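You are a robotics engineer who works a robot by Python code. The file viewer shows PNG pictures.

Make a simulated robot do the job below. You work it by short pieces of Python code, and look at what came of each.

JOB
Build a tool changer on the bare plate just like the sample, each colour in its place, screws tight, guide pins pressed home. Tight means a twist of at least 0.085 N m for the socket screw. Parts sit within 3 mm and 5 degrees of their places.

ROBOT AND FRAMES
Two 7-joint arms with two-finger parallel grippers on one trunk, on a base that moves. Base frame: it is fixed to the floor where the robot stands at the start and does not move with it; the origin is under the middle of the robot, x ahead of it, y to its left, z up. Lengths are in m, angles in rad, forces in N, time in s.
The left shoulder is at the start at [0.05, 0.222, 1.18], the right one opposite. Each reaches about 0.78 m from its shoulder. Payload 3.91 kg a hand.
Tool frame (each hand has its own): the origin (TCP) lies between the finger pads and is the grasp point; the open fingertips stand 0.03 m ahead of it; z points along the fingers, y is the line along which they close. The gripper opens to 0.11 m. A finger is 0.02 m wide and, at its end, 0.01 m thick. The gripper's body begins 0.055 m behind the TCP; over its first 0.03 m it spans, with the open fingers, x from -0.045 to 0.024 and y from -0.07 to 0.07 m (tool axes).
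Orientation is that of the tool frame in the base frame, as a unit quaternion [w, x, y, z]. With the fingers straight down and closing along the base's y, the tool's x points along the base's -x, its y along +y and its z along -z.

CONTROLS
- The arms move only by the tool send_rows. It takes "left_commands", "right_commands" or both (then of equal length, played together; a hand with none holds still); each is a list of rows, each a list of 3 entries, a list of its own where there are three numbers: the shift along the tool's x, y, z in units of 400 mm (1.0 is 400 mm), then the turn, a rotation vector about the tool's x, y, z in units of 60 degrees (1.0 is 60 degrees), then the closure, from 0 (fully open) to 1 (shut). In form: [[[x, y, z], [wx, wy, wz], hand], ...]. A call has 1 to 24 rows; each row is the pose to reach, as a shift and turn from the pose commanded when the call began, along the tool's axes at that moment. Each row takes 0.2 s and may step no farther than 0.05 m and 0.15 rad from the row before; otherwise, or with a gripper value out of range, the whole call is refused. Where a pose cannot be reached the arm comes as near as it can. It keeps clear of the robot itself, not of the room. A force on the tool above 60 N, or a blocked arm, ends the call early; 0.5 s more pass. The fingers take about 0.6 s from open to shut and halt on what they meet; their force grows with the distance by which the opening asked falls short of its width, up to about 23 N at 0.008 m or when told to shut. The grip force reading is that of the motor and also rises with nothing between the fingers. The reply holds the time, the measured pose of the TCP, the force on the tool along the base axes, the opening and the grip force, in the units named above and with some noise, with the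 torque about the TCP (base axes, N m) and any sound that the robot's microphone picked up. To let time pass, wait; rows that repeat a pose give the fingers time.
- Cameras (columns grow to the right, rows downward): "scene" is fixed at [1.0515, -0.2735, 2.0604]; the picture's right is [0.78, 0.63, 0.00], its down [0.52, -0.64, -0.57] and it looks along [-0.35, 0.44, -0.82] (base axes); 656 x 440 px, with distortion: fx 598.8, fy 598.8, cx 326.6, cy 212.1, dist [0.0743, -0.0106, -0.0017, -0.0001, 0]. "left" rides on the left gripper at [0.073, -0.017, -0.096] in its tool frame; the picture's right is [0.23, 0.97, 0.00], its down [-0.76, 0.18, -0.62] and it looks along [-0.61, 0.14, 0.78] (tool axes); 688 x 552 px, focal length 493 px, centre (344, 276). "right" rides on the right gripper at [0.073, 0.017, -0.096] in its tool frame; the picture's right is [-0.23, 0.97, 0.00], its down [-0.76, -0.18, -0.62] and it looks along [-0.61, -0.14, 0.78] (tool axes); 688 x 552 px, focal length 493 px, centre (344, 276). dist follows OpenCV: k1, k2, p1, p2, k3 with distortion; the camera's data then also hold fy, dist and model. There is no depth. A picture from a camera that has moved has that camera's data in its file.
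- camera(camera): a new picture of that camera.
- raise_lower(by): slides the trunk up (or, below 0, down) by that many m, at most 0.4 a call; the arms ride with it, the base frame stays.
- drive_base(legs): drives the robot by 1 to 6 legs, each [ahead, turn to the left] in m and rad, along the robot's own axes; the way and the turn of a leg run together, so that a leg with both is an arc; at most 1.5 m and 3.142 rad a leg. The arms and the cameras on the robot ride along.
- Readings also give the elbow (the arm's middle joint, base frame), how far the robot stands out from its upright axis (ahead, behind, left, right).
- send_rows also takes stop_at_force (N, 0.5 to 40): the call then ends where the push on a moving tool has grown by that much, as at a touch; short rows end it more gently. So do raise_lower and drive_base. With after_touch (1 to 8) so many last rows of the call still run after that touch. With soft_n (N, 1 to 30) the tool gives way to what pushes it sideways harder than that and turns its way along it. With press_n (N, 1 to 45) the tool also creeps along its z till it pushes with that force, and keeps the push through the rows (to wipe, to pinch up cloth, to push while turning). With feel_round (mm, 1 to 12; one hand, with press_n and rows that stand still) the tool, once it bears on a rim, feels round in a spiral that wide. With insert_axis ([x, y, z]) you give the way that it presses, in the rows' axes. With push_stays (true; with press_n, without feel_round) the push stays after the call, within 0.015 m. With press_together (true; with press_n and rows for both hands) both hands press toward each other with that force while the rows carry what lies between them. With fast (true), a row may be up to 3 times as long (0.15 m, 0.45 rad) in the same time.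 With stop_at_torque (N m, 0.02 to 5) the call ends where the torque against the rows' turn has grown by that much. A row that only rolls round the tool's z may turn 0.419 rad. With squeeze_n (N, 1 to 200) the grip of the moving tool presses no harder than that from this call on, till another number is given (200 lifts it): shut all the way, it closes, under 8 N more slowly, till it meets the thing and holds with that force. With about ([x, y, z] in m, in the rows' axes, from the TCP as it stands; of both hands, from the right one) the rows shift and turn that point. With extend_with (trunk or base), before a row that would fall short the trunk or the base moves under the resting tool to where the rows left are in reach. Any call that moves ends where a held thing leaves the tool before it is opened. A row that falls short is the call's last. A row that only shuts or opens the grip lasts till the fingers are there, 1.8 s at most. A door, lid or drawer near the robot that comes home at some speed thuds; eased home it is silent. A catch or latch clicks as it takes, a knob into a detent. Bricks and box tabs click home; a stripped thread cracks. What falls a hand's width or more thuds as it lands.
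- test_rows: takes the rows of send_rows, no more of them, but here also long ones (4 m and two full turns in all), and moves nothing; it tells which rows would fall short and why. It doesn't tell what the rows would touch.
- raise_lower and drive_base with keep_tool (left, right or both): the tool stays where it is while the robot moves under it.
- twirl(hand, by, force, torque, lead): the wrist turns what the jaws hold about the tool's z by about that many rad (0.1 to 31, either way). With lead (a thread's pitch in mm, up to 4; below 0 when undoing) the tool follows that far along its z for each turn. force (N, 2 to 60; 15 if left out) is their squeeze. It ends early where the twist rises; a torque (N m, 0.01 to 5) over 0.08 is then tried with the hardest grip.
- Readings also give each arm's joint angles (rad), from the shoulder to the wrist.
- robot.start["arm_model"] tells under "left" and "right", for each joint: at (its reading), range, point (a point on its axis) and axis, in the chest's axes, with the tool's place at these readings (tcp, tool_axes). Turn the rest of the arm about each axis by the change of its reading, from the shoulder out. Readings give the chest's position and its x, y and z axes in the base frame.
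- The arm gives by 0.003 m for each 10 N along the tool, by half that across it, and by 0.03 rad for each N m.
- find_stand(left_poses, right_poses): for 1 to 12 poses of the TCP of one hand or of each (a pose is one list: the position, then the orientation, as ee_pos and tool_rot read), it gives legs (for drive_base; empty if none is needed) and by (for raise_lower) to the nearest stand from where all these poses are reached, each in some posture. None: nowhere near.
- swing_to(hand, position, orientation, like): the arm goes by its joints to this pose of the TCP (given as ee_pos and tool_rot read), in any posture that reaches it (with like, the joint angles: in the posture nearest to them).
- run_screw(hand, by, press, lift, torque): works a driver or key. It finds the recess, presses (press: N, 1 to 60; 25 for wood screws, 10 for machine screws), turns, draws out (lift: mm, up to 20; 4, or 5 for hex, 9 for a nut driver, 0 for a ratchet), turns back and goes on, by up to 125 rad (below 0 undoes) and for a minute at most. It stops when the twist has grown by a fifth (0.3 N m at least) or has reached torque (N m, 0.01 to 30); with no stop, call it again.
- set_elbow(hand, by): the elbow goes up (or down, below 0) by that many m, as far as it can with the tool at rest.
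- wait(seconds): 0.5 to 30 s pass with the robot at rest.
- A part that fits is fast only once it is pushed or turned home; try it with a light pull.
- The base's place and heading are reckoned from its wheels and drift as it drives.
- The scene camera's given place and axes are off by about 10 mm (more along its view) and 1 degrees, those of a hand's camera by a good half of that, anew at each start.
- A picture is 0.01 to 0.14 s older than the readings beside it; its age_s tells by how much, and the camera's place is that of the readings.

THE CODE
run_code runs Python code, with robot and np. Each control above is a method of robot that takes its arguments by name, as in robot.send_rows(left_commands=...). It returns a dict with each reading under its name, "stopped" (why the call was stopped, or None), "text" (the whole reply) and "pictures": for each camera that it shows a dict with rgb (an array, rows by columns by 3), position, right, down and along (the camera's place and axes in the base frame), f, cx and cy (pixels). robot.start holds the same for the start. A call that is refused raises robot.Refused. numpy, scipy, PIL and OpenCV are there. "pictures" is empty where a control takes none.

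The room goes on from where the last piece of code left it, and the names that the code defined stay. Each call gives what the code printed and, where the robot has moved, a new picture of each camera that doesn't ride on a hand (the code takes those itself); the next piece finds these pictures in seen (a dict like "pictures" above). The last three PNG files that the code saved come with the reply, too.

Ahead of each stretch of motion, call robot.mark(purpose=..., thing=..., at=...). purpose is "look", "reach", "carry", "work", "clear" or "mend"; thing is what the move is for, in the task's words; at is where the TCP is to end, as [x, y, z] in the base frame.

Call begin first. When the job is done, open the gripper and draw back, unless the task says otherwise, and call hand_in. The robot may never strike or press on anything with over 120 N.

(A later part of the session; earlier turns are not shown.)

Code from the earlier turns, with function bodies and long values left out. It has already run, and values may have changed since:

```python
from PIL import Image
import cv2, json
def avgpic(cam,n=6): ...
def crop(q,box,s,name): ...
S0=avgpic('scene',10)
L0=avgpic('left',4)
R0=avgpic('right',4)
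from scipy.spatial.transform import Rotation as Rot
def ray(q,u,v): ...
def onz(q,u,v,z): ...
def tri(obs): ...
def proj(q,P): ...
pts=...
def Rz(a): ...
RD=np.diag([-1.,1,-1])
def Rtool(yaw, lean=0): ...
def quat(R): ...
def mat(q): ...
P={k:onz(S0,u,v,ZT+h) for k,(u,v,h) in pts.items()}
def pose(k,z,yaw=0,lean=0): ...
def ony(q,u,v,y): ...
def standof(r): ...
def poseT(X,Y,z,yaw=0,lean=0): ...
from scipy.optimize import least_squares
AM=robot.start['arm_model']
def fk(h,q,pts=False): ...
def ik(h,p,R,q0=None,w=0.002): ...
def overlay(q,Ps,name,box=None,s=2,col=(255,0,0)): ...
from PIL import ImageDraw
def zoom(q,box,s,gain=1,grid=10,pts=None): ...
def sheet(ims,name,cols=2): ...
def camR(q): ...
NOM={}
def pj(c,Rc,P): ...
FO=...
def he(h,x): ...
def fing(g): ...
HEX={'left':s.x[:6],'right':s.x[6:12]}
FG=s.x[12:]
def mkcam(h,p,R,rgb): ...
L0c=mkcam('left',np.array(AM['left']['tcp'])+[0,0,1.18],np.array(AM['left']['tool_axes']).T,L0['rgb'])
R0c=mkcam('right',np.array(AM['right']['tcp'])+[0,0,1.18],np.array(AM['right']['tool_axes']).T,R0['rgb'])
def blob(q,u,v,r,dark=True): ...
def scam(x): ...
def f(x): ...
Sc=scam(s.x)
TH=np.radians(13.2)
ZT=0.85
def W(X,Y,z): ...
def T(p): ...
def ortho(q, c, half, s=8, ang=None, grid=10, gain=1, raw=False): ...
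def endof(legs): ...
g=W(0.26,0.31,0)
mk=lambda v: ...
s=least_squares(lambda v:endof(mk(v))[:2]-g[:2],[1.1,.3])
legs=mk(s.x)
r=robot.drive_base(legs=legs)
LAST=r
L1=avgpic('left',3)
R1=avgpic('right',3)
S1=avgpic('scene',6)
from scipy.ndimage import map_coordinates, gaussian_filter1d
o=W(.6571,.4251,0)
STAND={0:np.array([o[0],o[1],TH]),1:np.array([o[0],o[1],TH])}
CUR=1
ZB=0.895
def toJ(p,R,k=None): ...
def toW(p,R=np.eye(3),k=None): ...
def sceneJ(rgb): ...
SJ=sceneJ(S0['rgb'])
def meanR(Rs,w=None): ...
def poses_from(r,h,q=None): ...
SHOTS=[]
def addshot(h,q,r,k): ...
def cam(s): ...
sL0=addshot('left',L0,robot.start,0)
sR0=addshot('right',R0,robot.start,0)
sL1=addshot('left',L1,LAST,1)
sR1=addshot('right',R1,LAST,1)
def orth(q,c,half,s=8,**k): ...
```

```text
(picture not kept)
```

```python
HOLES={}
for sx,n in [(-1,'n'),(1,'f')]:
    for i,y in enumerate([-.036,-.012,.012,.036]): HOLES[n+str(i)]=(sx*.042,y,.0075)
    for y,m in [(-.062,'r'),(.062,'l')]: HOLES['s'+n+m]=(sx*.042,y,.003)
HOLES['pr']=(0,-.058,.0048);HOLES['pl']=(0,.058,.0048)
def circfit(q,c,rad,search=.002,sign=1,N=64,fixr=False,img=None,ang=None):
    g=q['rgb'].astype(float).mean(2) if img is None else img;c=np.array(c,float)
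    a=np.arange(N)*2*np.pi/N if ang is None else np.radians(np.linspace(*ang,N));D=np.stack([np.cos(a),np.sin(a),0*a],1)
    for it in range(2):
        t=np.linspace(max(rad-search,rad*.2),rad+search,61)
        Pw=c+D[:,None]*t[None,:,None];uv=proj(q,Pw.reshape(-1,3))
        ok=((uv[:,0]>1)&(uv[:,1]>1)&(uv[:,0]<g.shape[1]-2)&(uv[:,1]<g.shape[0]-2)).reshape(N,-1).all(1)
        if ok.mean()<.6: return None
        v=map_coordinates(g,[uv[:,1],uv[:,0]],order=1,mode='nearest').reshape(N,-1)
        px=np.linalg.norm(c-q['position'])/q['f']
        gr=gaussian_filter1d(v,max(.7*px/(t[1]-t[0]),1),axis=1,order=1,mode='nearest')*px/(t[1]-t[0]);gr=gr*sign if sign else abs(gr)
        k=gr.argmax(1);st=gr.max(1);ok&=st>2.5
        if ok.sum()<N*.4: return None
        E=(c+D*t[k][:,None])[ok,:2]
        s=least_squares(lambda x:np.r_[np.linalg.norm(E-x[:2],axis=1)-(rad if fixr else x[2]),(x[2]-rad)*.1],[c[0],c[1],rad],loss='cauchy',f_scale=px*.3)
        c[:2]=s.x[:2];rad=s.x[2];inl=(np.abs(s.fun[:-1])<max(px*.5,.00018)).sum()/N;search=max(search*.5,2.5*px)
    return c,rad,inl
def findholes(s,off=(0,0),base='b',z=None,radii=None,names=None,verb=True,minin=.7):
    q=cam(s) if 'h' in s else s['cam'];out=[]
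    for n,(x,y,r) in HOLES.items():
        if names and n not in names: continue
        if radii: r=radii[n[0]]
        c=pt(base+':'+n)+[off[0],off[1],0]
        f=circfit(q,c,r,max(.0022,2*np.linalg.norm(c-q['position'])/q['f']))
        if f and f[2]>minin and abs(f[1]-r)<.0008:
            s['obs'][base+':'+n]=proj(q,f[0])[0];d=(f[0]-pt(base+':'+n))[:2]*1e3;out.append(d)
            if verb: print(base,n,d.round(2),round(f[1]*1e3,2),round(f[2],2))
    return np.array(out)
PLATE={'b':np.array([0,0,ZB,0.]),'c':np.array([.22,0,.8675,0.]),'s':np.array([0,.31,ZB+.008,0.])};FREE={}
def pt(n,PL=None,FR=None):
    PL=PL or PLATE
    if ':' in n:
        b,k=n.split(':');x=PL[b];return Rz(x[3])@[HOLES[k][0],HOLES[k][1],0]+x[:3]
    return (FR or FREE)[n]
CR={'n':.0062,'f':.0062,'s':.0032,'p':.0052}
sS=dict(cam=SJ,obs={})
findholes(sL0);findholes(sL0,base='c',radii=CR);print()
findholes(sR1,(.004,-.008));findholes(sR1,(.004,-.010),base='c',radii=CR);print()
findholes(sS);findholes(sS,base='c',radii=CR)
```

```text
b n0 [-0.01 -0.32] 7.4 1.0
b n1 [-0.07 -0.41] 7.4 1.0
b n2 [-0.04 -0.51] 7.42 1.0
b snr [ 0.   -0.14] 2.8 1.0
b f0 [-0.61 -0.14] 7.3 1.0
b f1 [-0.62 -0.29] 7.28 1.0
b f2 [-0.63 -0.38] 7.28 1.0
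b f3 [-0.63 -0.56] 7.29 1.0
b sfr [-0.61  0.01] 2.73 1.0
b pr [-0.26 -0.09] 4.68 1.0
c n0 [-2.24  0.09] 6.08 1.0
c n1 [-2.2  -0.09] 6.04 1.0
c n2 [-2.26 -0.22] 5.96 1.0
c n3 [-2.33 -0.47] 6.01 1.0
c snr [-2.25  0.14] 3.05 1.0
c snl [-2.28 -0.63] 3.06 1.0
c pl [-2.73 -0.56] 5.09 1.0

b f0 [ 3.86 -8.21] 7.66 1.0
b f1 [ 4.02 -8.37] 7.67 1.0
b f2 [ 4.16 -8.5 ] 7.66 1.0
b f3 [ 4.32 -8.66] 7.65 1.0
b sfr [ 3.71 -8.05] 3.13 1.0
b sfl [ 4.51 -8.77] 3.16 1.0
c n0 [ 2.5 -9.2] 6.5 1.0
c n1 [ 2.56 -9.36] 6.42 1.0
c n2 [ 2.78 -9.53] 6.48 1.0
c snr [ 2.25 -8.98] 3.44 1.0
c f0 [ 1.53 -9.71] 6.45 1.0
c f1 [ 1.6  -9.95] 6.39 1.0
c f2 [  1.82 -10.12] 6.4 1.0
c f3 [  1.97 -10.34] 6.44 0.97
c sfr [ 1.34 -9.51] 3.38 0.92
c pr [ 1.8  -9.29] 5.45 1.0

b n1 [0.09 0.04] 6.7 1.0
b snr [ 0.57 -0.13] 3.28 1.0
b snl [-0.22 -0.22] 3.4 1.0
b f0 [0.07 0.06] 6.74 1.0
b sfr [0.03 0.4 ] 3.21 1.0
b sfl [-0.26  0.16] 2.96 1.0
b pr [0.23 0.17] 4.05 1.0
b pl [-0.07  0.05] 4.08 1.0
c n1 [-0.41 -0.13] 5.53 1.0
c n2 [-0.19  0.01] 5.5 1.0
c n3 [-0.63 -0.12] 5.62 1.0
c snr [-0.02  0.08] 3.3 1.0
c snl [-0.22  0.01] 3.47 1.0
c f0 [-0.32  0.05] 5.69 1.0
c f1 [-0.22 -0.  ] 5.51 1.0
c f2 [-0.42 -0.03] 5.71 1.0
c sfr [-0.27  0.32] 3.18 1.0
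c sfl [-0.37  0.22] 3.43 1.0
c pr [-0.48 -0.12] 4.7 1.0
c pl [-0.63  0.11] 4.9 1.0
at 8 s; pictures: none, as the robot has not moved
```

```python
for s,h in [(sL0,'left'),(sR0,'right')]:
    s['p']=np.array(AM[h]['tcp'])+[0,0,1.18];s['R']=Rot.from_matrix(np.array(AM[h]['tool_axes']).T).as_matrix()
SCX=np.zeros(6);SJ0=dict(SJ)
def scn(x,rgb=None):
    M=Rot.from_rotvec(x[3:6]).as_matrix()@camR(SJ0);q=dict(SJ0);q.update(position=SJ0['position']+x[:3],right=M[:,0],down=M[:,1],along=M[:,2])
    if rgb is not None:q['rgb']=rgb
    return q
def addfree(n,obs):
    for s,uv in obs: s['obs'][n]=np.array(uv,float)
    al=[(cam(s),*s['obs'][n]) for s in SHOTS if n in s['obs']]+([(sS['cam'],*sS['obs'][n])] if n in sS['obs'] else [])
    FREE[n]=tri(al)[0]
def shotproj(s,hx,st,Pw,d=None):
    M=Rz(-st[2]);p=M@(s['p']-[st[0],st[1],0]);R=M@s['R']
    if d is not None: p=p+d[:3];R=Rot.from_rotvec(d[3:]).as_matrix()@R
    c,Rc=hx;return pj(p+R@c,R@Rc,Pw)
SP,SR,SPX=.0005,.0010,.3
def BA(verb=True):
    global FG,SCX,SJ
    ks=sorted(STAND);fr=sorted(FREE);pl=[k for k in PLATE if k!='b']
    x0=np.concatenate([HEX['left'],HEX['right'],FG,SCX,[PLATE['b'][2]]]+[STAND[k] for k in ks]+[PLATE[k] for k in pl]+[FREE[k] for k in fr])
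    def un(x):
        i=24;st={};PL={'b':np.array([0,0,x[23],0])};FR={}
        for k in ks: st[k]=x[i:i+3];i+=3
        for k in pl: PL[k]=x[i:i+4];i+=4
        for k in fr: FR[k]=x[i:i+3];i+=3
        return {'left':x[:6],'right':x[6:12]},x[12:17],x[17:23],st,PL,FR
    use=[s for s in SHOTS if s['obs']]
    for s in use:
        Pw=np.array([pt(n) for n in s['obs']]);hx=he(s['h'],HEX[s['h']]);a=shotproj(s,hx,STAND[s['k']],Pw).ravel()
        J=np.stack([shotproj(s,hx,STAND[s['k']],Pw,d).ravel()-a for d in np.diag([SP]*3+[SR]*3)],1)
        sg=np.repeat([SPX if ':' in n else .6 for n in s['obs']],2)
        s['Wh']=np.linalg.inv(np.linalg.cholesky(J@J.T+np.diag(sg**2)));s['uv']=np.array(list(s['obs'].values()))
    names=set(n for s in use+[sS] for n in s['obs'])
    def f(x):
        H,g,sc,st,PL,FR=un(x);r=[];PP={n:pt(n,PL,FR) for n in names};HX={h:he(h,H[h]) for h in H}
        for h in H: r+=[(pj(*HX[h],fing(g))-FO[h]).ravel()/0.7,H[h][:3]/.005,H[h][3:]/.008]
        r+=[[(g[1]-.03)/.0005],sc[:3]/.012,sc[3:]/.015,st[0]*0+(st[0]-x0[24:27])/.05]
        for s in use: r.append(s['Wh']@(shotproj(s,HX[s['h']],st[s['k']],np.array([PP[n] for n in s['obs']]))-s['uv']).ravel())
        r.append(((proj(scn(sc),[PP[n] for n in sS['obs']])-np.array(list(sS['obs'].values())))/np.array([.15 if ':' in n else .4 for n in sS['obs']])[:,None]).ravel())
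        r.append((x[24:]-x0[24:])/.2)
        return np.concatenate(r)
    so=least_squares(f,x0,x_scale=.001,loss='soft_l1',f_scale=2.5);H,FG,SCX,st,PL,FR=un(so.x.copy())
    HEX.update(H);STAND.update(st);PLATE.update(PL);FREE.update(FR);SJ=scn(SCX);sS['cam']=SJ
    sd=np.sqrt(np.diag(np.linalg.inv(so.jac.T@so.jac)))
    if verb:
        print('rms',so.fun.std().round(2),'max',abs(so.fun).max().round(1));print('L',(H['left']*1e3).round(2),(sd[:6]*1e3).round(2));print('R',(H['right']*1e3).round(2),(sd[6:12]*1e3).round(2));print('FG',FG,'zb',PL['b'][2].round(4),sd[23].round(4),st,{k:PL[k] for k in pl})
STAND[1]=STAND[1]+np.r_[(Rz(TH)@[.004,-.008,0])[:2],-.006]
addfree('green2',[(sS,(411.9,181.6)),(sL0,(379.3,365)),(sR1,blob(R1,423,150.5,4.5))])
addfree('green1',[(sS,(243.4,337.7)),(sR0,(369,256.7))]);addfree('blue1',[(sS,(295.1,247.5)),(sR0,(621.3,156.8))])
addfree('red',[(sS,(454.5,226.8)),(sR1,blob(R1,361.5,285.5,3.5))])
addfree('blue3',[(sS,(503,86.5)),(sL1,blob(L1,304,325,3))])
addfree('black2',[(sS,(451,112)),(sL1,(140,199))])
addfree('yellow',[(sS,(252.2,276.8)),(sR0,(481,160.3))]);addfree('grey',[(sS,(335,320.3)),(sR0,(523.3,322.7))])
addfree('white',[(sS,(474.7,284.9)),(sR1,(270,358.6))]);addfree('orange',[(sS,(489.7,134.5)),(sL1,(95.7,305.8))])
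addfree('ring',[(sS,(466.5,341.3)),(sR1,(180,383.3))])
addfree('cardr',[(sS,(439.7,65.2)),(sL1,(159,211))]);addfree('cardl',[(sS,(456.7,31.2)),(sL1,(408.5,261))])
addfree('keyend',[(sS,(351.3,226.7)),(sL0,(204.3,275)),(sR1,(209.5,77.5))]);addfree('keytip',[(sS,(388.2,245.2)),(sL0,(210,347.7)),(sR1,(238,182))])
addfree('boltfr',[(sS,(379.9,189.6)),(sL0,(333.7,302.3)),(sR1,(356,77.8))]);addfree('boltfl',[(sS,(410.2,131.3)),(sR1,(625,17))])
for n,a,b in [('scr0',(423.8,231),(314.2,238.5)),('scr1',(418.3,243.1),(279.3,245)),('scr2',(412.7,255.4),(245.2,251.2)),('scr3',(407,268),(211.7,257.4))]: addfree(n,[(sS,a),(sR1,b)])
addfree('ssfr',[(sS,(428.7,83.2)),(sL1,(207,124.5))]);addfree('ssnl',[(sS,(416,45.4)),(sL1,(439.5,37.5))])
BA();BA()
for k in FREE: print(k,FREE[k])
```

```text
rms 0.33 max 1.8
L [-0.12  4.46  3.04 -5.96 -0.62 -4.84] [0.29 0.18 0.55 1.07 2.19 1.51]
R [ 0.7   3.52  3.95  1.61 -1.08 -0.59] [0.31 0.27 0.55 1.4  2.34 1.61]
FG [ 0.0096  0.0299  0.0228  0.0249 -0.0627] zb 0.8936 0.0008 {0: array([0.5437, 0.5646, 0.232 ]), 1: array([0.5499, 0.5581, 0.2235])} {'c': array([ 0.2199,  0.    ,  0.8654, -0.0006]), 's': array([-0.   ,  0.31 ,  0.903,  0.   ])}
rms 0.33 max 1.8
L [-0.12  4.46  3.04 -5.96 -0.61 -4.84] [0.29 0.18 0.55 1.07 2.18 1.51]
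R [ 0.7   3.52  3.95  1.61 -1.08 -0.58] [0.31 0.27 0.55 1.4  2.34 1.61]
FG [ 0.0096  0.0299  0.0228  0.0249 -0.0627] zb 0.8936 0.0008 {0: array([0.5437, 0.5646, 0.232 ]), 1: array([0.5499, 0.5581, 0.2234])} {'c': array([ 0.2199,  0.    ,  0.8654, -0.0006]), 's': array([-0.   ,  0.31 ,  0.903,  0.   ])}
green2 [ 0.1159 -0.0591  0.8812]
green1 [-0.0581 -0.587   0.88  ]
blue1 [-0.0592 -0.3473  0.8802]
red [ 0.2516 -0.1397  0.8807]
blue3 [0.2236 0.3464 0.8797]
black2 [0.1251 0.1994 0.8772]
yellow [-0.1106 -0.4565  0.8817]
grey [ 0.0987 -0.4712  0.8828]
white [ 0.3383 -0.2665  0.8829]
orange [0.2416 0.1627 0.8827]
ring [ 0.363  -0.3941  0.8773]
cardr [0.0612 0.2411 0.9805]
cardl [0.0597 0.3807 0.9819]
keyend [ 0.0272 -0.2244  0.8492]
keytip [ 0.1253 -0.2349  0.8492]
boltfr [ 0.0499 -0.1038  0.8622]
boltfl [0.0496 0.1033 0.8643]
scr0 [ 0.1902 -0.1751  0.871 ]
scr1 [ 0.1903 -0.2113  0.871 ]
scr2 [ 0.1902 -0.2474  0.871 ]
scr3 [ 0.1902 -0.2834  0.8712]
ssfr [0.0416 0.2488 0.9034]
ssnl [-0.0421  0.3737  0.9025]
at 8 s; pictures: none, as the robot has not moved
```

```python
from scipy.spatial.transform import Slerp
PLATE.pop('s',None);ZB=PLATE['b'][2]
CMD={'left':toJ(sL1['p'],sL1['R']),'right':toJ(sR1['p'],sR1['R'])};GAP={'left':.11,'right':.11};LOG=[]
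def mark(purpose,thing,p): robot.mark(purpose=purpose,thing=thing,at=[round(float(v),4) for v in toW(p)[0]])
def ang(A,B): return np.linalg.norm(Rot.from_matrix(A.T@B).as_rotvec())
def rounded(ps,rad=.04):
    ps=[np.array(p,float) for p in ps];out=[ps[0]]
    for i in range(1,len(ps)-1):
        a,b,c=ps[i-1:i+2];la,lc=np.linalg.norm(a-b),np.linalg.norm(c-b)
        if la<1e-6 or lc<1e-6: continue
        A=b+(a-b)/la*min(rad,la*.5);C=b+(c-b)/lc*min(rad,lc*.5)
        out+=[(1-t)**2*A+2*t*(1-t)*b+t*t*C for t in np.linspace(0,1,12)]
    out=np.array(out+[ps[-1]]);s=np.r_[0,np.cumsum(np.linalg.norm(np.diff(out,axis=0),axis=1))];return out,s
def ease(n):
    v=np.ones(n)
    if n>=5: v[0]=v[-1]=.35;v[1]=v[-2]=.7
    elif n>=3: v[0]=v[-1]=.6
    return np.cumsum(v)/v.sum()
def plan(h,via,R=None,gap=None,step=.045,n=None,rw=(0,1),gw=(0,1),rad=.04,rv=None,start=None):
    p0,R0_=(start or CMD[h])[:2];g0=start[2] if start else GAP[h];R=R0_ if R is None else R;gap=g0 if gap is None else gap
    pts_,s=rounded([p0]+list(via),rad);rv=Rot.from_matrix(R@R0_.T).as_rotvec() if rv is None else np.array(rv);A=np.linalg.norm(rv)
    if n is None:
        n=1
        while np.diff(np.r_[0,ease(n)]).max()*max(s[-1]/step,A/(rw[1]-rw[0])/.145)>1:n+=1
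    out=[]
    for t in ease(n):
        p=np.array([np.interp(t*s[-1],s,pts_[:,k]) for k in range(3)]);u=np.clip((t-rw[0])/(rw[1]-rw[0]),0,1);g=np.clip((t-gw[0])/(gw[1]-gw[0]),0,1)
        out.append((p,Rot.from_rotvec(rv*u).as_matrix()@R0_,g0+(gap-g0)*g))
    return out
def torows(h,path):
    p0,R0_=CMD[h]
    return [[(R0_.T@(p-p0)/.4).tolist(),(Rot.from_matrix(R0_.T@R).as_rotvec()/np.radians(60)).tolist(),float(np.clip(1-g/.11,0,1))] for p,R,g in path]
def meas(h,r=None): return toJ(*poses_from(r or LAST,h)[0])
def FJ(h,r=None): return Rz(-STAND[CUR][2])@np.array((r or LAST)[h+'_ft_force'])
KNOWN=('time','left_','right_','trunk travel','robot x','stands out','chest ')
def rep(r,hs):
    ex=[l for l in r['text'].split('\n') if not l.startswith(KNOWN)]
    for h in hs:
        p,R=meas(h,r);print(h,'t',r['time'],'p',(p*1e3).round(1),'err',((p-CMD[h][0])*1e3).round(1),(Rot.from_matrix(R@CMD[h][1].T).as_rotvec()*1e3).round(0),'F',FJ(h,r).round(1),'T',r[h+'_wrist_torque'],'gap',r[h+'_finger_gap'],r[h+'_gripper_force'],'q',np.round(r[h+'_joint angles'],2),'trunk',r['trunk travel left (down, up)'][1])
    if r['stopped'] or ex: print('  stopped:',r['stopped'],ex)
def run(paths,test=False,**kw):
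    global LAST
    n=max(len(p) for p in paths.values());paths={h:p+[p[-1]]*(n-len(p)) for h,p in paths.items()}
    if test:
        r=robot.test_rows(**{h+'_commands':torows(h,p if n<=24 else p[1::2]) for h,p in paths.items()});print(r['text']);return r
    for i in range(0,n,24):
        r=robot.send_rows(**{h+'_commands':torows(h,p[i:i+24]) for h,p in paths.items()},**kw);LAST=r
        for h,p in paths.items():
            e=p[i:i+24][-1];CMD[h]=(e[0],e[1]);GAP[h]=e[2]
        LOG.append(({a:b for a,b in r.items() if a!='pictures'},{h:toW(*CMD[h]) for h in CMD},CUR))
        rep(r,paths)
        if r['stopped']:
            for h in paths: CMD[h]=meas(h,r)
            break
    return r
def shot(h,n=3):
    return addshot(h,avgpic(h,n),LAST,CUR)
D=np.radians
RR=Rtool(D(-90));tgt=np.r_[FREE['blue1'][:2],.925]
pa=plan('right',[np.r_[tgt[:2],.99],tgt],RR,.032);print(len(pa));run({'right':pa},test=True)
mark('reach','blue port',tgt);r=run({'right':pa});print(r['pictures'].keys())
s=shot('right');overlay(cam(s),[FREE['blue1'],np.r_[FREE['blue1'][:2],.848]],'a.png')
```

```text
13
every row is in reach
right t 10.8 p [ -60.2 -346.2  925.2] err [-1.   1.1  0.2] [ 0.  3. -5.] F [-0.6 -0.2  0.7] T [-0.06, 0.0, -0.02] gap 0.0319 0.1 q [ 1.63  1.11 -1.9   2.21 -1.71  1.34 -0.44] trunk 0.061
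  stopped: None ["right joints allow a turn about the tool's z of: [3.491, -2.443]"]
dict_keys([])
at 11 s; pictures: scene, a.png
```

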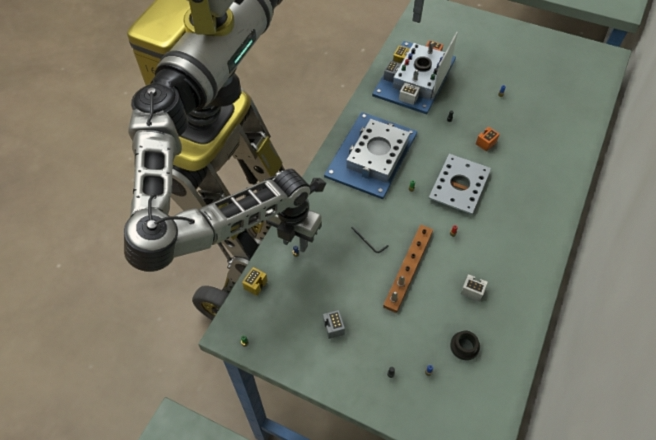

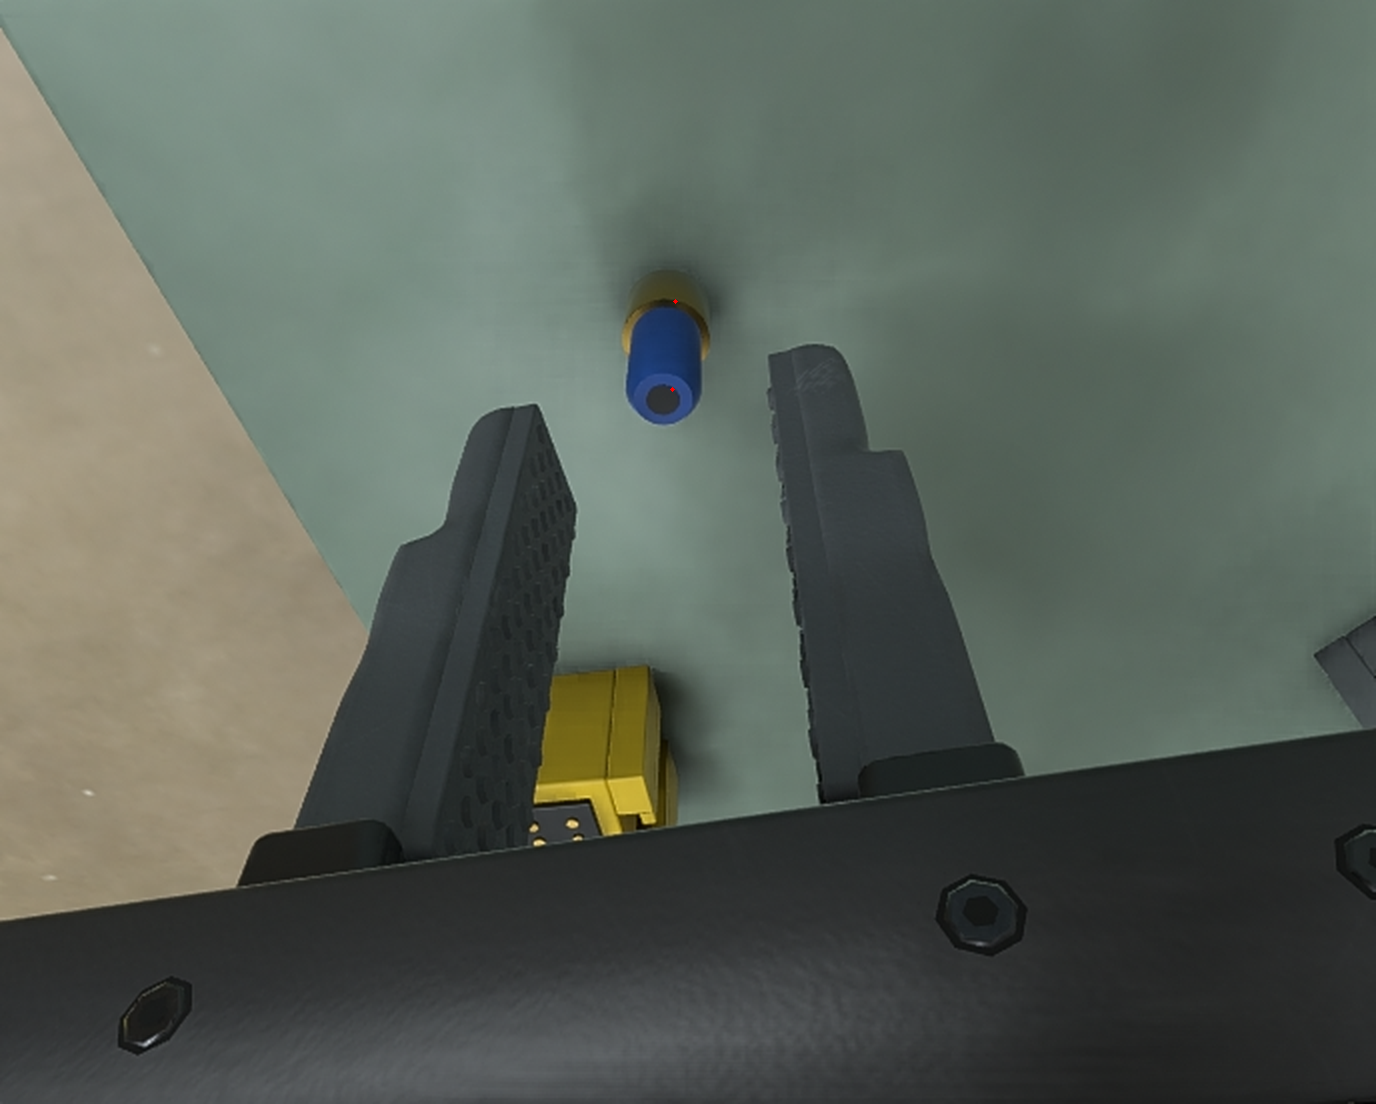

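```python
KNOWN=KNOWN+('right joints allow','left joints allow')
def circ(c,r,n=40,R=np.eye(3)):
    a=np.arange(n)*2*np.pi/n;return np.array(c)+np.stack([r*np.cos(a),r*np.sin(a),0*a],1)@R.T
def view(s,Ps,half=60,sc=6,gain=1.3,c=None,grid=10):
    q=cam(s) if 'obs' in s else s;uv=proj(q,np.vstack(Ps));c=(uv.max(0)+uv.min(0))/2 if c is None else c
    return zoom(q,(c[0]-half,c[1]-half,c[0]+half,c[1]+half),sc,gain,grid,uv)
q=cam(s);c=onz(q,331,199.5,.880);f=circfit(q,c,.0025,.001,img=q['rgb'].max(2).astype(float));print(f)
s['obs']['blue1']=proj(q,f[0])[0];BA();print(FREE['blue1'])
q=cam(s);c=onz(q,*s['obs']['blue1'],FREE['blue1'][2]);print(c,q['p'])
for p,R in poses_from(LAST,'right',avgpic('right',1)): print(toJ(p,R)[0],Rot.from_matrix(toJ(p,R)[1]@RR.T).as_rotvec())
view(s,[circ(c,.0025),circ(c-[0,0,.003],.0056),circ(c-[0,0,.020],.007),circ(c-[0,0,.032],.007)],50,10).save('a.png')
```

```text
(array([-0.0611, -0.349 ,  0.88  ]), np.float64(0.002690274130940301), np.float64(1.0))
rms 0.34 max 1.9
L [-0.19  4.45  2.99 -6.08  0.04 -4.78] [0.27 0.18 0.54 1.06 2.01 1.51]
R [ 0.61  3.59  3.9   1.73 -0.41  0.07] [0.28 0.26 0.54 1.36 1.95 1.52]
FG [ 0.0096  0.0299  0.0227  0.0249 -0.0627] zb 0.8936 0.0008 {0: array([0.5435, 0.5646, 0.2317]), 1: array([0.5496, 0.5579, 0.2225])} {'c': array([ 0.2199,  0.0001,  0.8652, -0.0007])}
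[-0.0599 -0.348   0.8816]
[-0.0602 -0.3481  0.8816] [-0.0589 -0.3469  0.9247]
[-0.0595 -0.3462  0.9252] [ 0.0003  0.0028 -0.0043]
[-0.0582 -0.3477  0.9242] [ 0.0007  0.0036 -0.0046]
[-0.0588 -0.3456  0.9249] [ 0.0002  0.0027 -0.0053]
at 11 s; pictures: a.png
```

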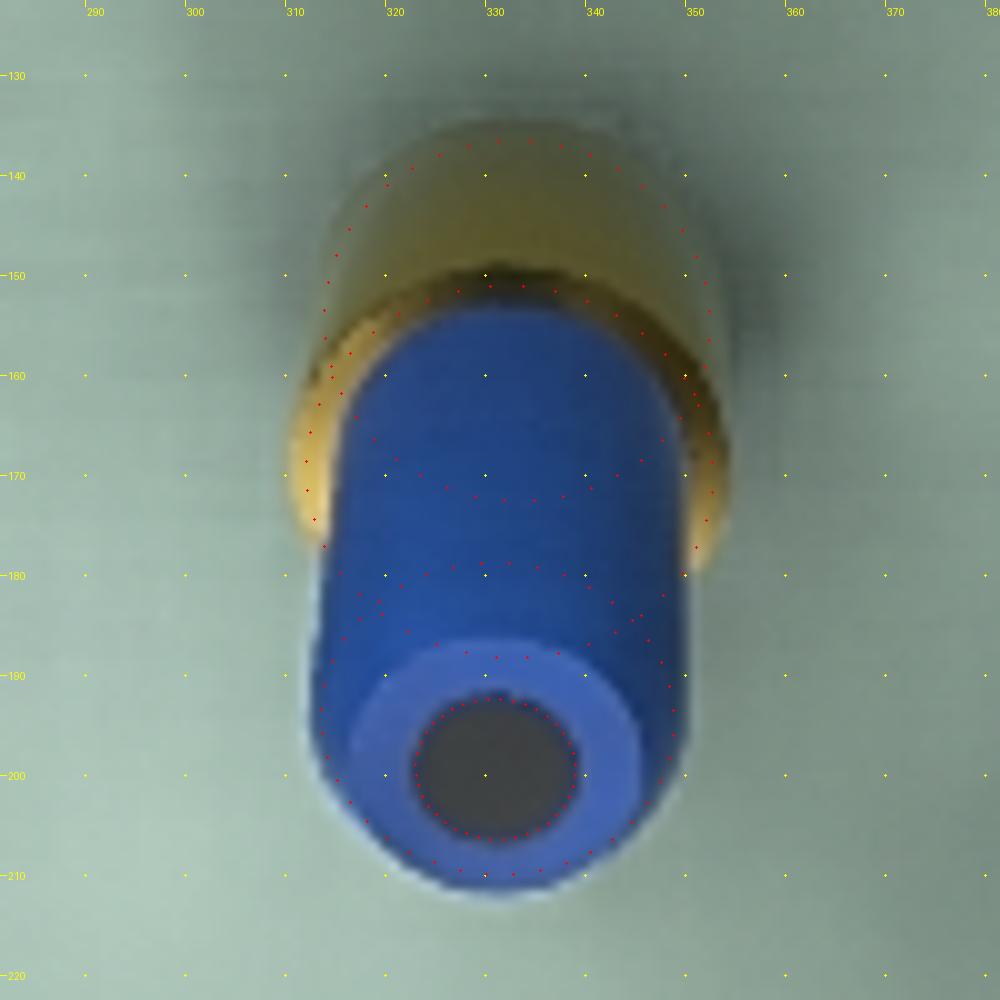

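```python
def sync(s):
    # take the pose in the shot as the true place of the commanded pose
    q=cam(s);CMD[s['h']]=(q['p'].copy(),q['R'].copy())
sync(s);tgt=c+[0,0,.016]
mark('reach','blue port',tgt)
pa=plan('right',[tgt+[0,0,.015],tgt],RR,.02,n=3);pa+=[(tgt,RR,.02),(tgt,RR,0)]
r=run({'right':pa})
s=shot('right');q=cam(s)
view(s,[circ(c,.0025),circ(c-[0,0,.003],.0059),circ(c-[0,0,.020],.0074),circ(c-[0,0,.032],.0074)],80,6).save('a.png')
```

```text
right t 12.3 p [ -60.2 -347.3  899.1] err [-0.1  0.9  1.5] [ 2. -3.  6.] F [ 0.7 -0.2  0.2] T [0.01, -0.01, 0.01] gap 0.011 22.8 q [ 1.57  1.1  -1.93  2.19 -1.78  1.28 -0.44] trunk 0.061
at 12 s; pictures: scene, a.png
```

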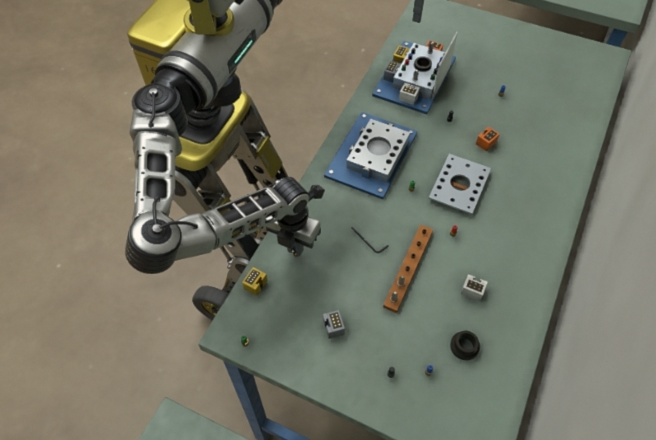

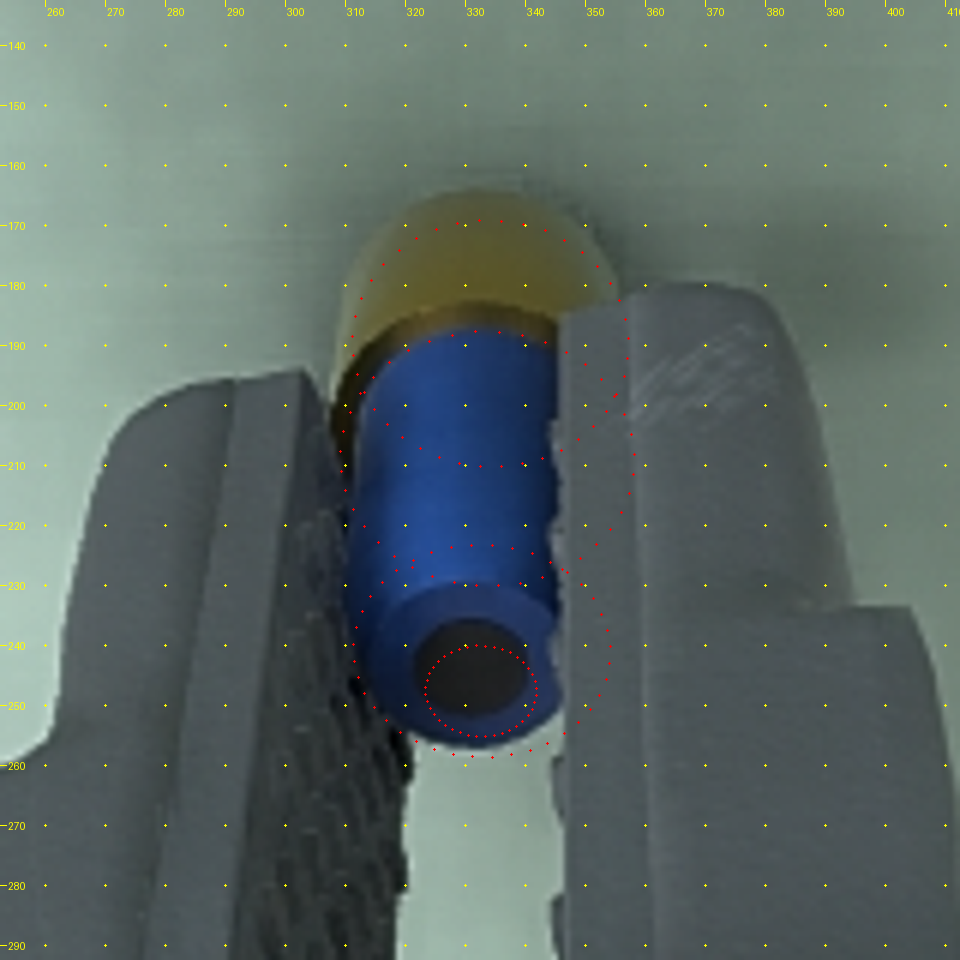

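```python
def ease(n):
    v=np.ones(n)
    if n>=7: v[0]=.35;v[1]=.7;v[-1]=.08;v[-2]=.35;v[-3]=.7
    elif n>=4: v[0]=.6;v[-1]=.12;v[-2]=.55
    elif n==3: v[-1]=.3
    return np.cumsum(v)/v.sum()
def toolcam(h,rgb=None): return mkcam(h,np.zeros(3),np.eye(3),rgb)
def est(h,s=None):
    ps=[toJ(*x) for x in poses_from(LAST,h,avgpic(h,1))];return np.mean([a for a,b in ps],0),meanR([b for a,b in ps])
def trim(h,g=.35):
    p,R=est(h);p0,R0_=CMD[h];CMD[h]=(p0+g*(p-p0),meanR([R0_,R],[1-g,g]))
CMD['right']=(CMD['right'][0],Rot.from_rotvec([-.0005,-.0032,.0045]).as_matrix()@RR);trim('right',.5);print(CMD['right'][0],est('right')[0])
tc=toolcam('right',s['rgb']);zt=CMD['right'][0][2]-c[2]
f=circfit(tc,onz(tc,331,243.5,zt),.0027,.001,img=s['rgb'].max(2).astype(float));print(f)
f2=circfit(tc,f[0]+[0,0,.032],.0074,.001,ang=(-75,60));print(f2)
HELD=f[0]+[0,0,.032];sgrab=s
def tcp_for(pw,R,held): return np.array(pw)-R@held
tgt=tcp_for(pt('b:n2')+[0,0,.008],RR,HELD);p0=CMD['right'][0]
pa=plan('right',[np.r_[p0[:2],.985],np.r_[tgt[:2],.985],tgt],RR,rw=(0,.8));print(len(pa),tgt)
mark('carry','blue port',tgt-[0,0,.02]);r=run({'right':pa})
s=shot('right');findholes(s);overlay(cam(s),np.vstack([circ(pt('b:'+n),v[2],16) for n,v in HOLES.items()]),'a.png')
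```

```text
[-0.0602 -0.3475  0.8981] [-0.0602 -0.3469  0.8986]
(array([ 0.0004, -0.0002,  0.0165]), np.float64(0.0026557706037686787), np.float64(1.0))
(array([0.0003, 0.001 , 0.0485]), np.float64(0.007643182918747487), np.float64(0.546875))
13 [-0.0418  0.0116  0.9501]
right t 15.3 p [-40.3   9.8 949.6] err [ 1.5 -1.8 -0.5] [-3.  0. -4.] F [-0.1  0.2 -1. ] T [-0.01, 0.01, -0.02] gap 0.0108 23.2 q [ 1.62 -0.13 -1.75  1.44 -1.5   1.4   0.01] trunk 0.061
b n3 [-1.01 -0.56] 7.75 1.0
b f0 [-1.36 -0.33] 7.72 0.98
b f1 [-1.29 -0.47] 7.73 1.0
b f2 [-1.23 -0.58] 7.76 1.0
b f3 [-1.17 -0.66] 7.77 0.88
b sfr [-1.44 -0.13] 3.21 1.0
b pr [-1.24 -0.09] 5.12 1.0
at 15 s; pictures: scene, a.png
```

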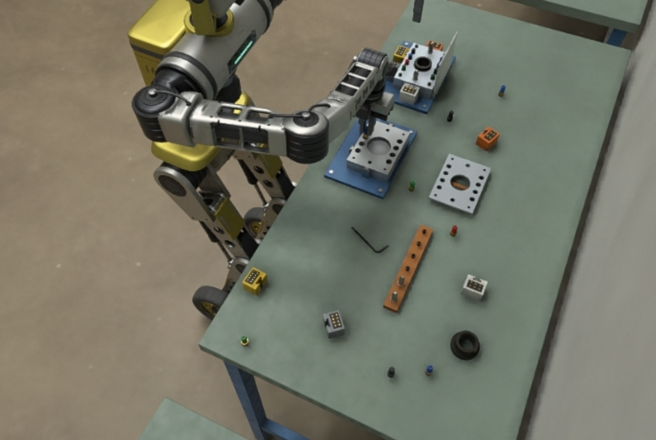

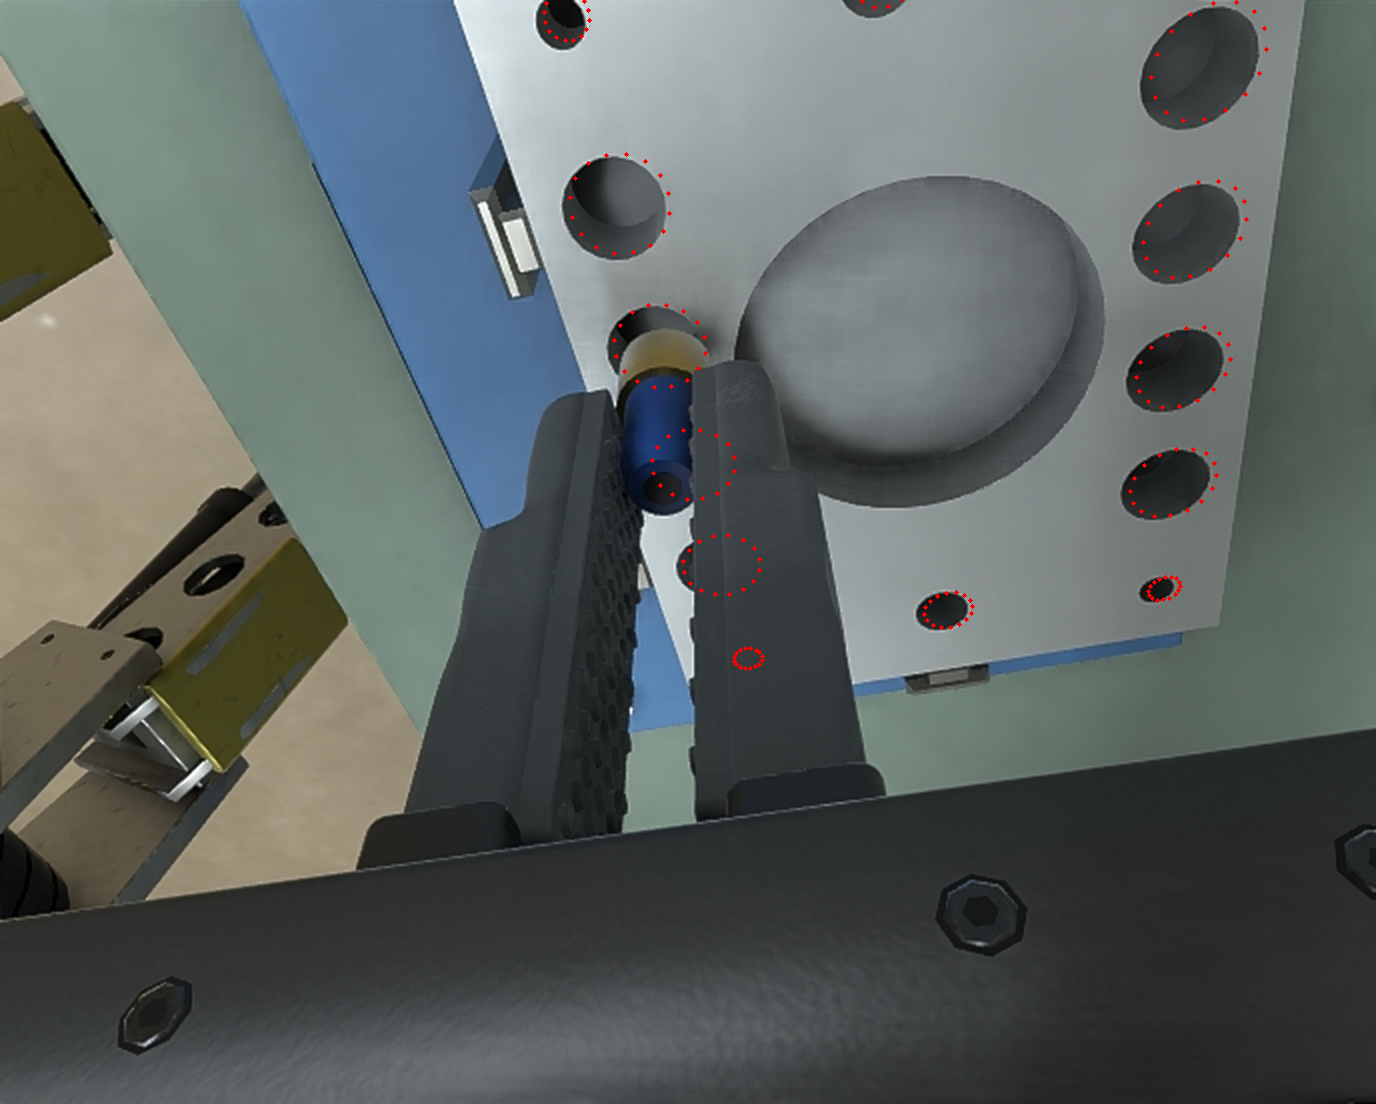

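```python
def refine(s,sp=.002,sr=.0015,verb=True):
    ns=list(s['obs']);Pw=np.array([pt(n) for n in ns]);uv=np.array([s['obs'][n] for n in ns]);hx=he(s['h'],HEX[s['h']])
    so=least_squares(lambda d:np.r_[(shotproj(s,hx,STAND[s['k']],Pw,d)-uv).ravel()/.15,d[:3]/sp,d[3:]/sr],np.zeros(6),x_scale=.001,loss='soft_l1',f_scale=2)
    p,R=toJ(s['p'],s['R'],s['k']);q=mkcam(s['h'],p+so.x[:3],Rot.from_rotvec(so.x[3:]).as_matrix()@R,s['rgb'])
    if verb: print('refine',len(ns),(so.x*1e3).round(2),'px',(so.fun[:-6].std()*.15).round(2),'vs cmd',((q['p']-CMD[s['h']][0])*1e3).round(2),(Rot.from_matrix(q['R']@CMD[s['h']][1].T).as_rotvec()*1e3).round(1))
    return q
BA();q=refine(s)
tc=toolcam('right',s['rgb']);rgb=s['rgb'].astype(float)
f=circfit(tc,HELD-[0,0,.032],.0027,.001,img=rgb.max(2));print(f)
top=f[0]
view(tc,[circ(top,.0027),circ(top+[0,0,.020],.0074),circ(top+[0,0,.020],.006),circ(top+[0,0,.032],.0074),circ(q['R'].T@(pt('b:n2')-q['p']),.0076)],60,9).save('a.png')
print(q['p']+q['R']@(top+[0,0,.032])-pt('b:n2'))
```

```text
rms 0.36 max 1.7
L [-0.13  4.45  2.97 -6.   -0.05 -4.78] [0.23 0.18 0.53 1.05 1.64 1.51]
R [ 0.76  3.57  3.88  1.81 -1.09 -0.47] [0.23 0.25 0.53 1.25 1.39 1.48]
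FG [ 0.0096  0.0299  0.0228  0.0249 -0.0628] zb 0.8935 0.0007 {0: array([0.5435, 0.5647, 0.2315]), 1: array([0.5493, 0.5575, 0.2223])} {'c': array([ 0.22  ,  0.0001,  0.8651, -0.0002])}
refine 7 [ 0.66  0.46  0.26 -2.21  0.06  0.49] px 0.03 vs cmd [ 2.15 -0.42 -0.5 ] [-3.9 -0.7 -3.5]
(array([ 0.0004, -0.0002,  0.0165]), np.float64(0.002664321165243749), np.float64(1.0))
[ 0.0022 -0.0006  0.0076]
at 15 s; pictures: a.png
```

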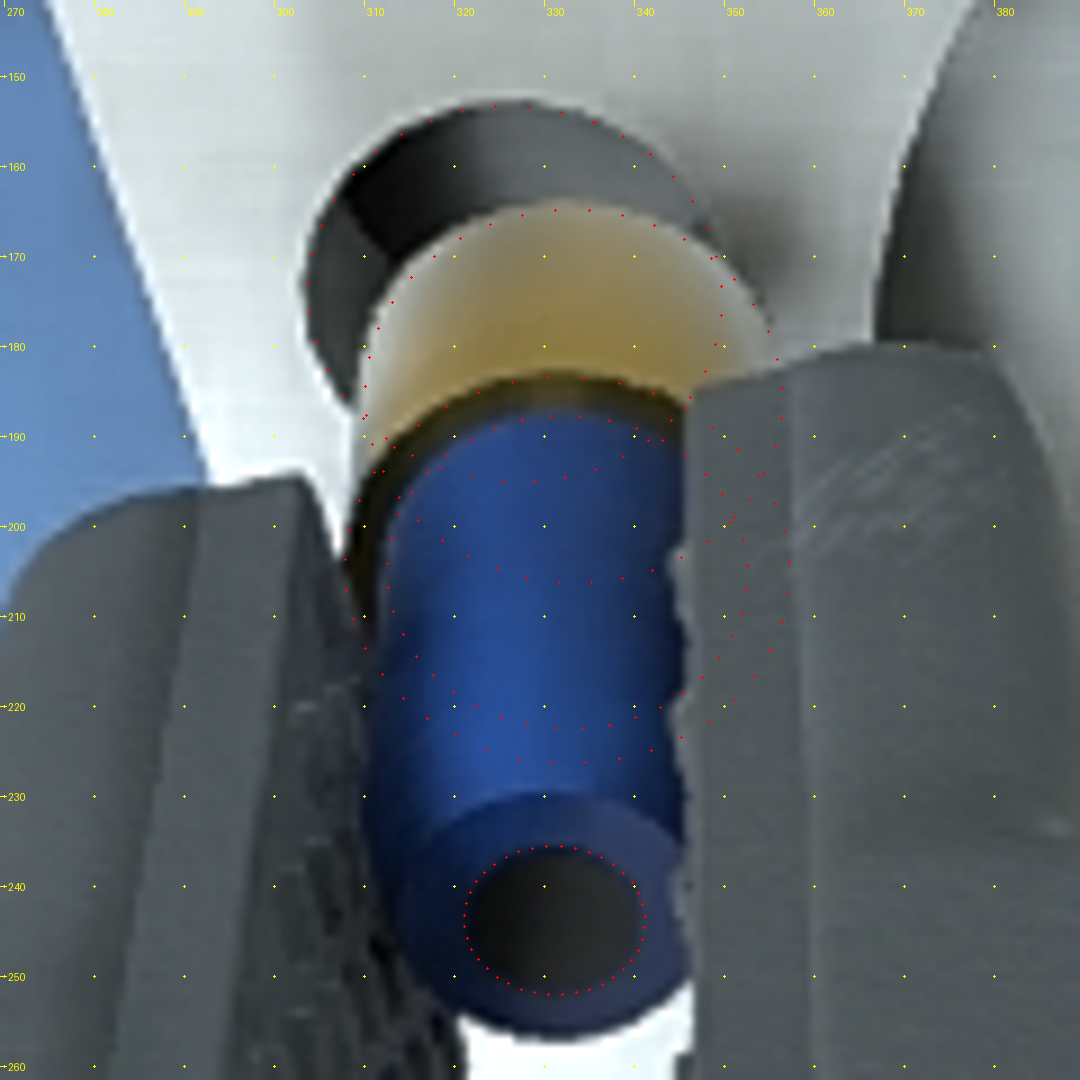

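```python
HELD=top+[0.0001,-0.0001,.032];CMD['right']=(q['p'].copy(),q['R'].copy())
tgt=tcp_for(pt('b:n2')+[0,0,.0015],RR,HELD)
r=run({'right':plan('right',[tgt],RR,n=3)})
s=shot('right');findholes(s,verb=False);q=refine(s);print(q['p']+q['R']@HELD-pt('b:n2'))
view(q,[circ(pt('b:n2'),.0077)],60,6).save('a.png')
```

```text
right t 16.4 p [-42.  13. 944.] err [-0.2  1.4  0.5] [3. 2. 6.] F [-0.7 -0.  -0.1] T [-0.01, 0.0, -0.01] gap 0.0108 23.3 q [ 1.61 -0.13 -1.76  1.45 -1.51  1.38  0.01] trunk 0.061
refine 8 [ 0.02 -0.58 -0.06 -1.58 -0.23 -2.73] px 0.03 vs cmd [-0.04  0.14  0.51] [0.9 1.3 2.2]
[-0.0001  0.0002  0.002 ]
at 16 s; pictures: scene, a.png
```

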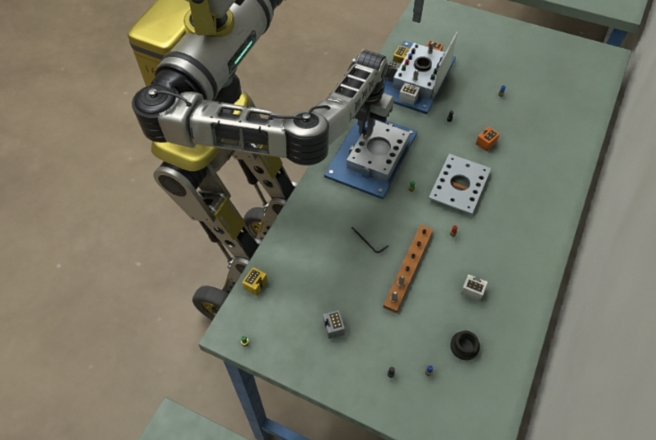

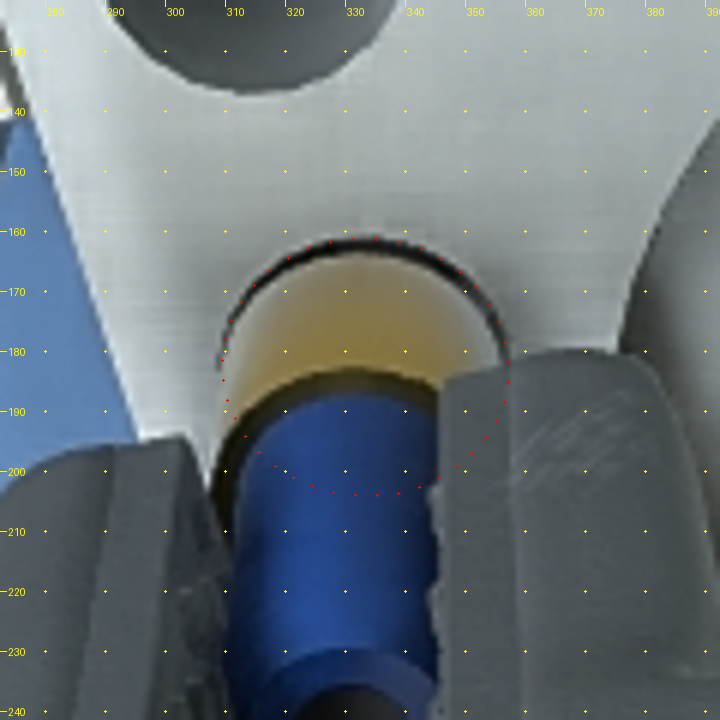

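```python
CMD['right']=(q['p'].copy(),CMD['right'][1])
hole=pt('b:n2');pa=[(tcp_for(hole+[0,0,z],RR,HELD),RR,0) for z in (.0005,-.002,-.006,-.010,-.012,-.0135)]
r=run({'right':pa},stop_at_force=4)
s=shot('right');findholes(s,verb=False);q=refine(s);print(q['p']+q['R']@HELD-pt('b:n2'))
tc=toolcam('right',s['rgb']);print(circfit(tc,top,.0027,.001,img=s['rgb'].max(2).astype(float)))
view(q,[circ(pt('b:n2'),.0077)],60,6).save('a.png')
```

```text
right t 18.3 p [-42.3  13.  930.2] err [-0.6  1.5  1.7] [ 3. -0.  6.] F [ 0.3 -0.3  0.1] T [-0.03, -0.03, -0.01] gap 0.0108 23.3 q [ 1.58 -0.13 -1.78  1.44 -1.53  1.36  0.01] trunk 0.061
  stopped: stopped in row 6 (right hand): the force on the tool changed by as much as was asked; the commanded pose now lies on the row's line, as far along as the tool got ["stopped in row 6 (right hand): the force on the tool changed by as much as was asked; the commanded pose now lies on the row's line, as far along as the tool got"]
refine 8 [-0.19 -0.59  0.28 -2.26  0.18 -1.93] px 0.04 vs cmd [ 0.14 -1.22 -0.07] [-2.3  0.2 -3.3]
[-0.0005  0.0003 -0.0118]
(array([ 0.0004, -0.0002,  0.0165]), np.float64(0.002665591744239823), np.float64(1.0))
at 18 s; pictures: scene, a.png
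```

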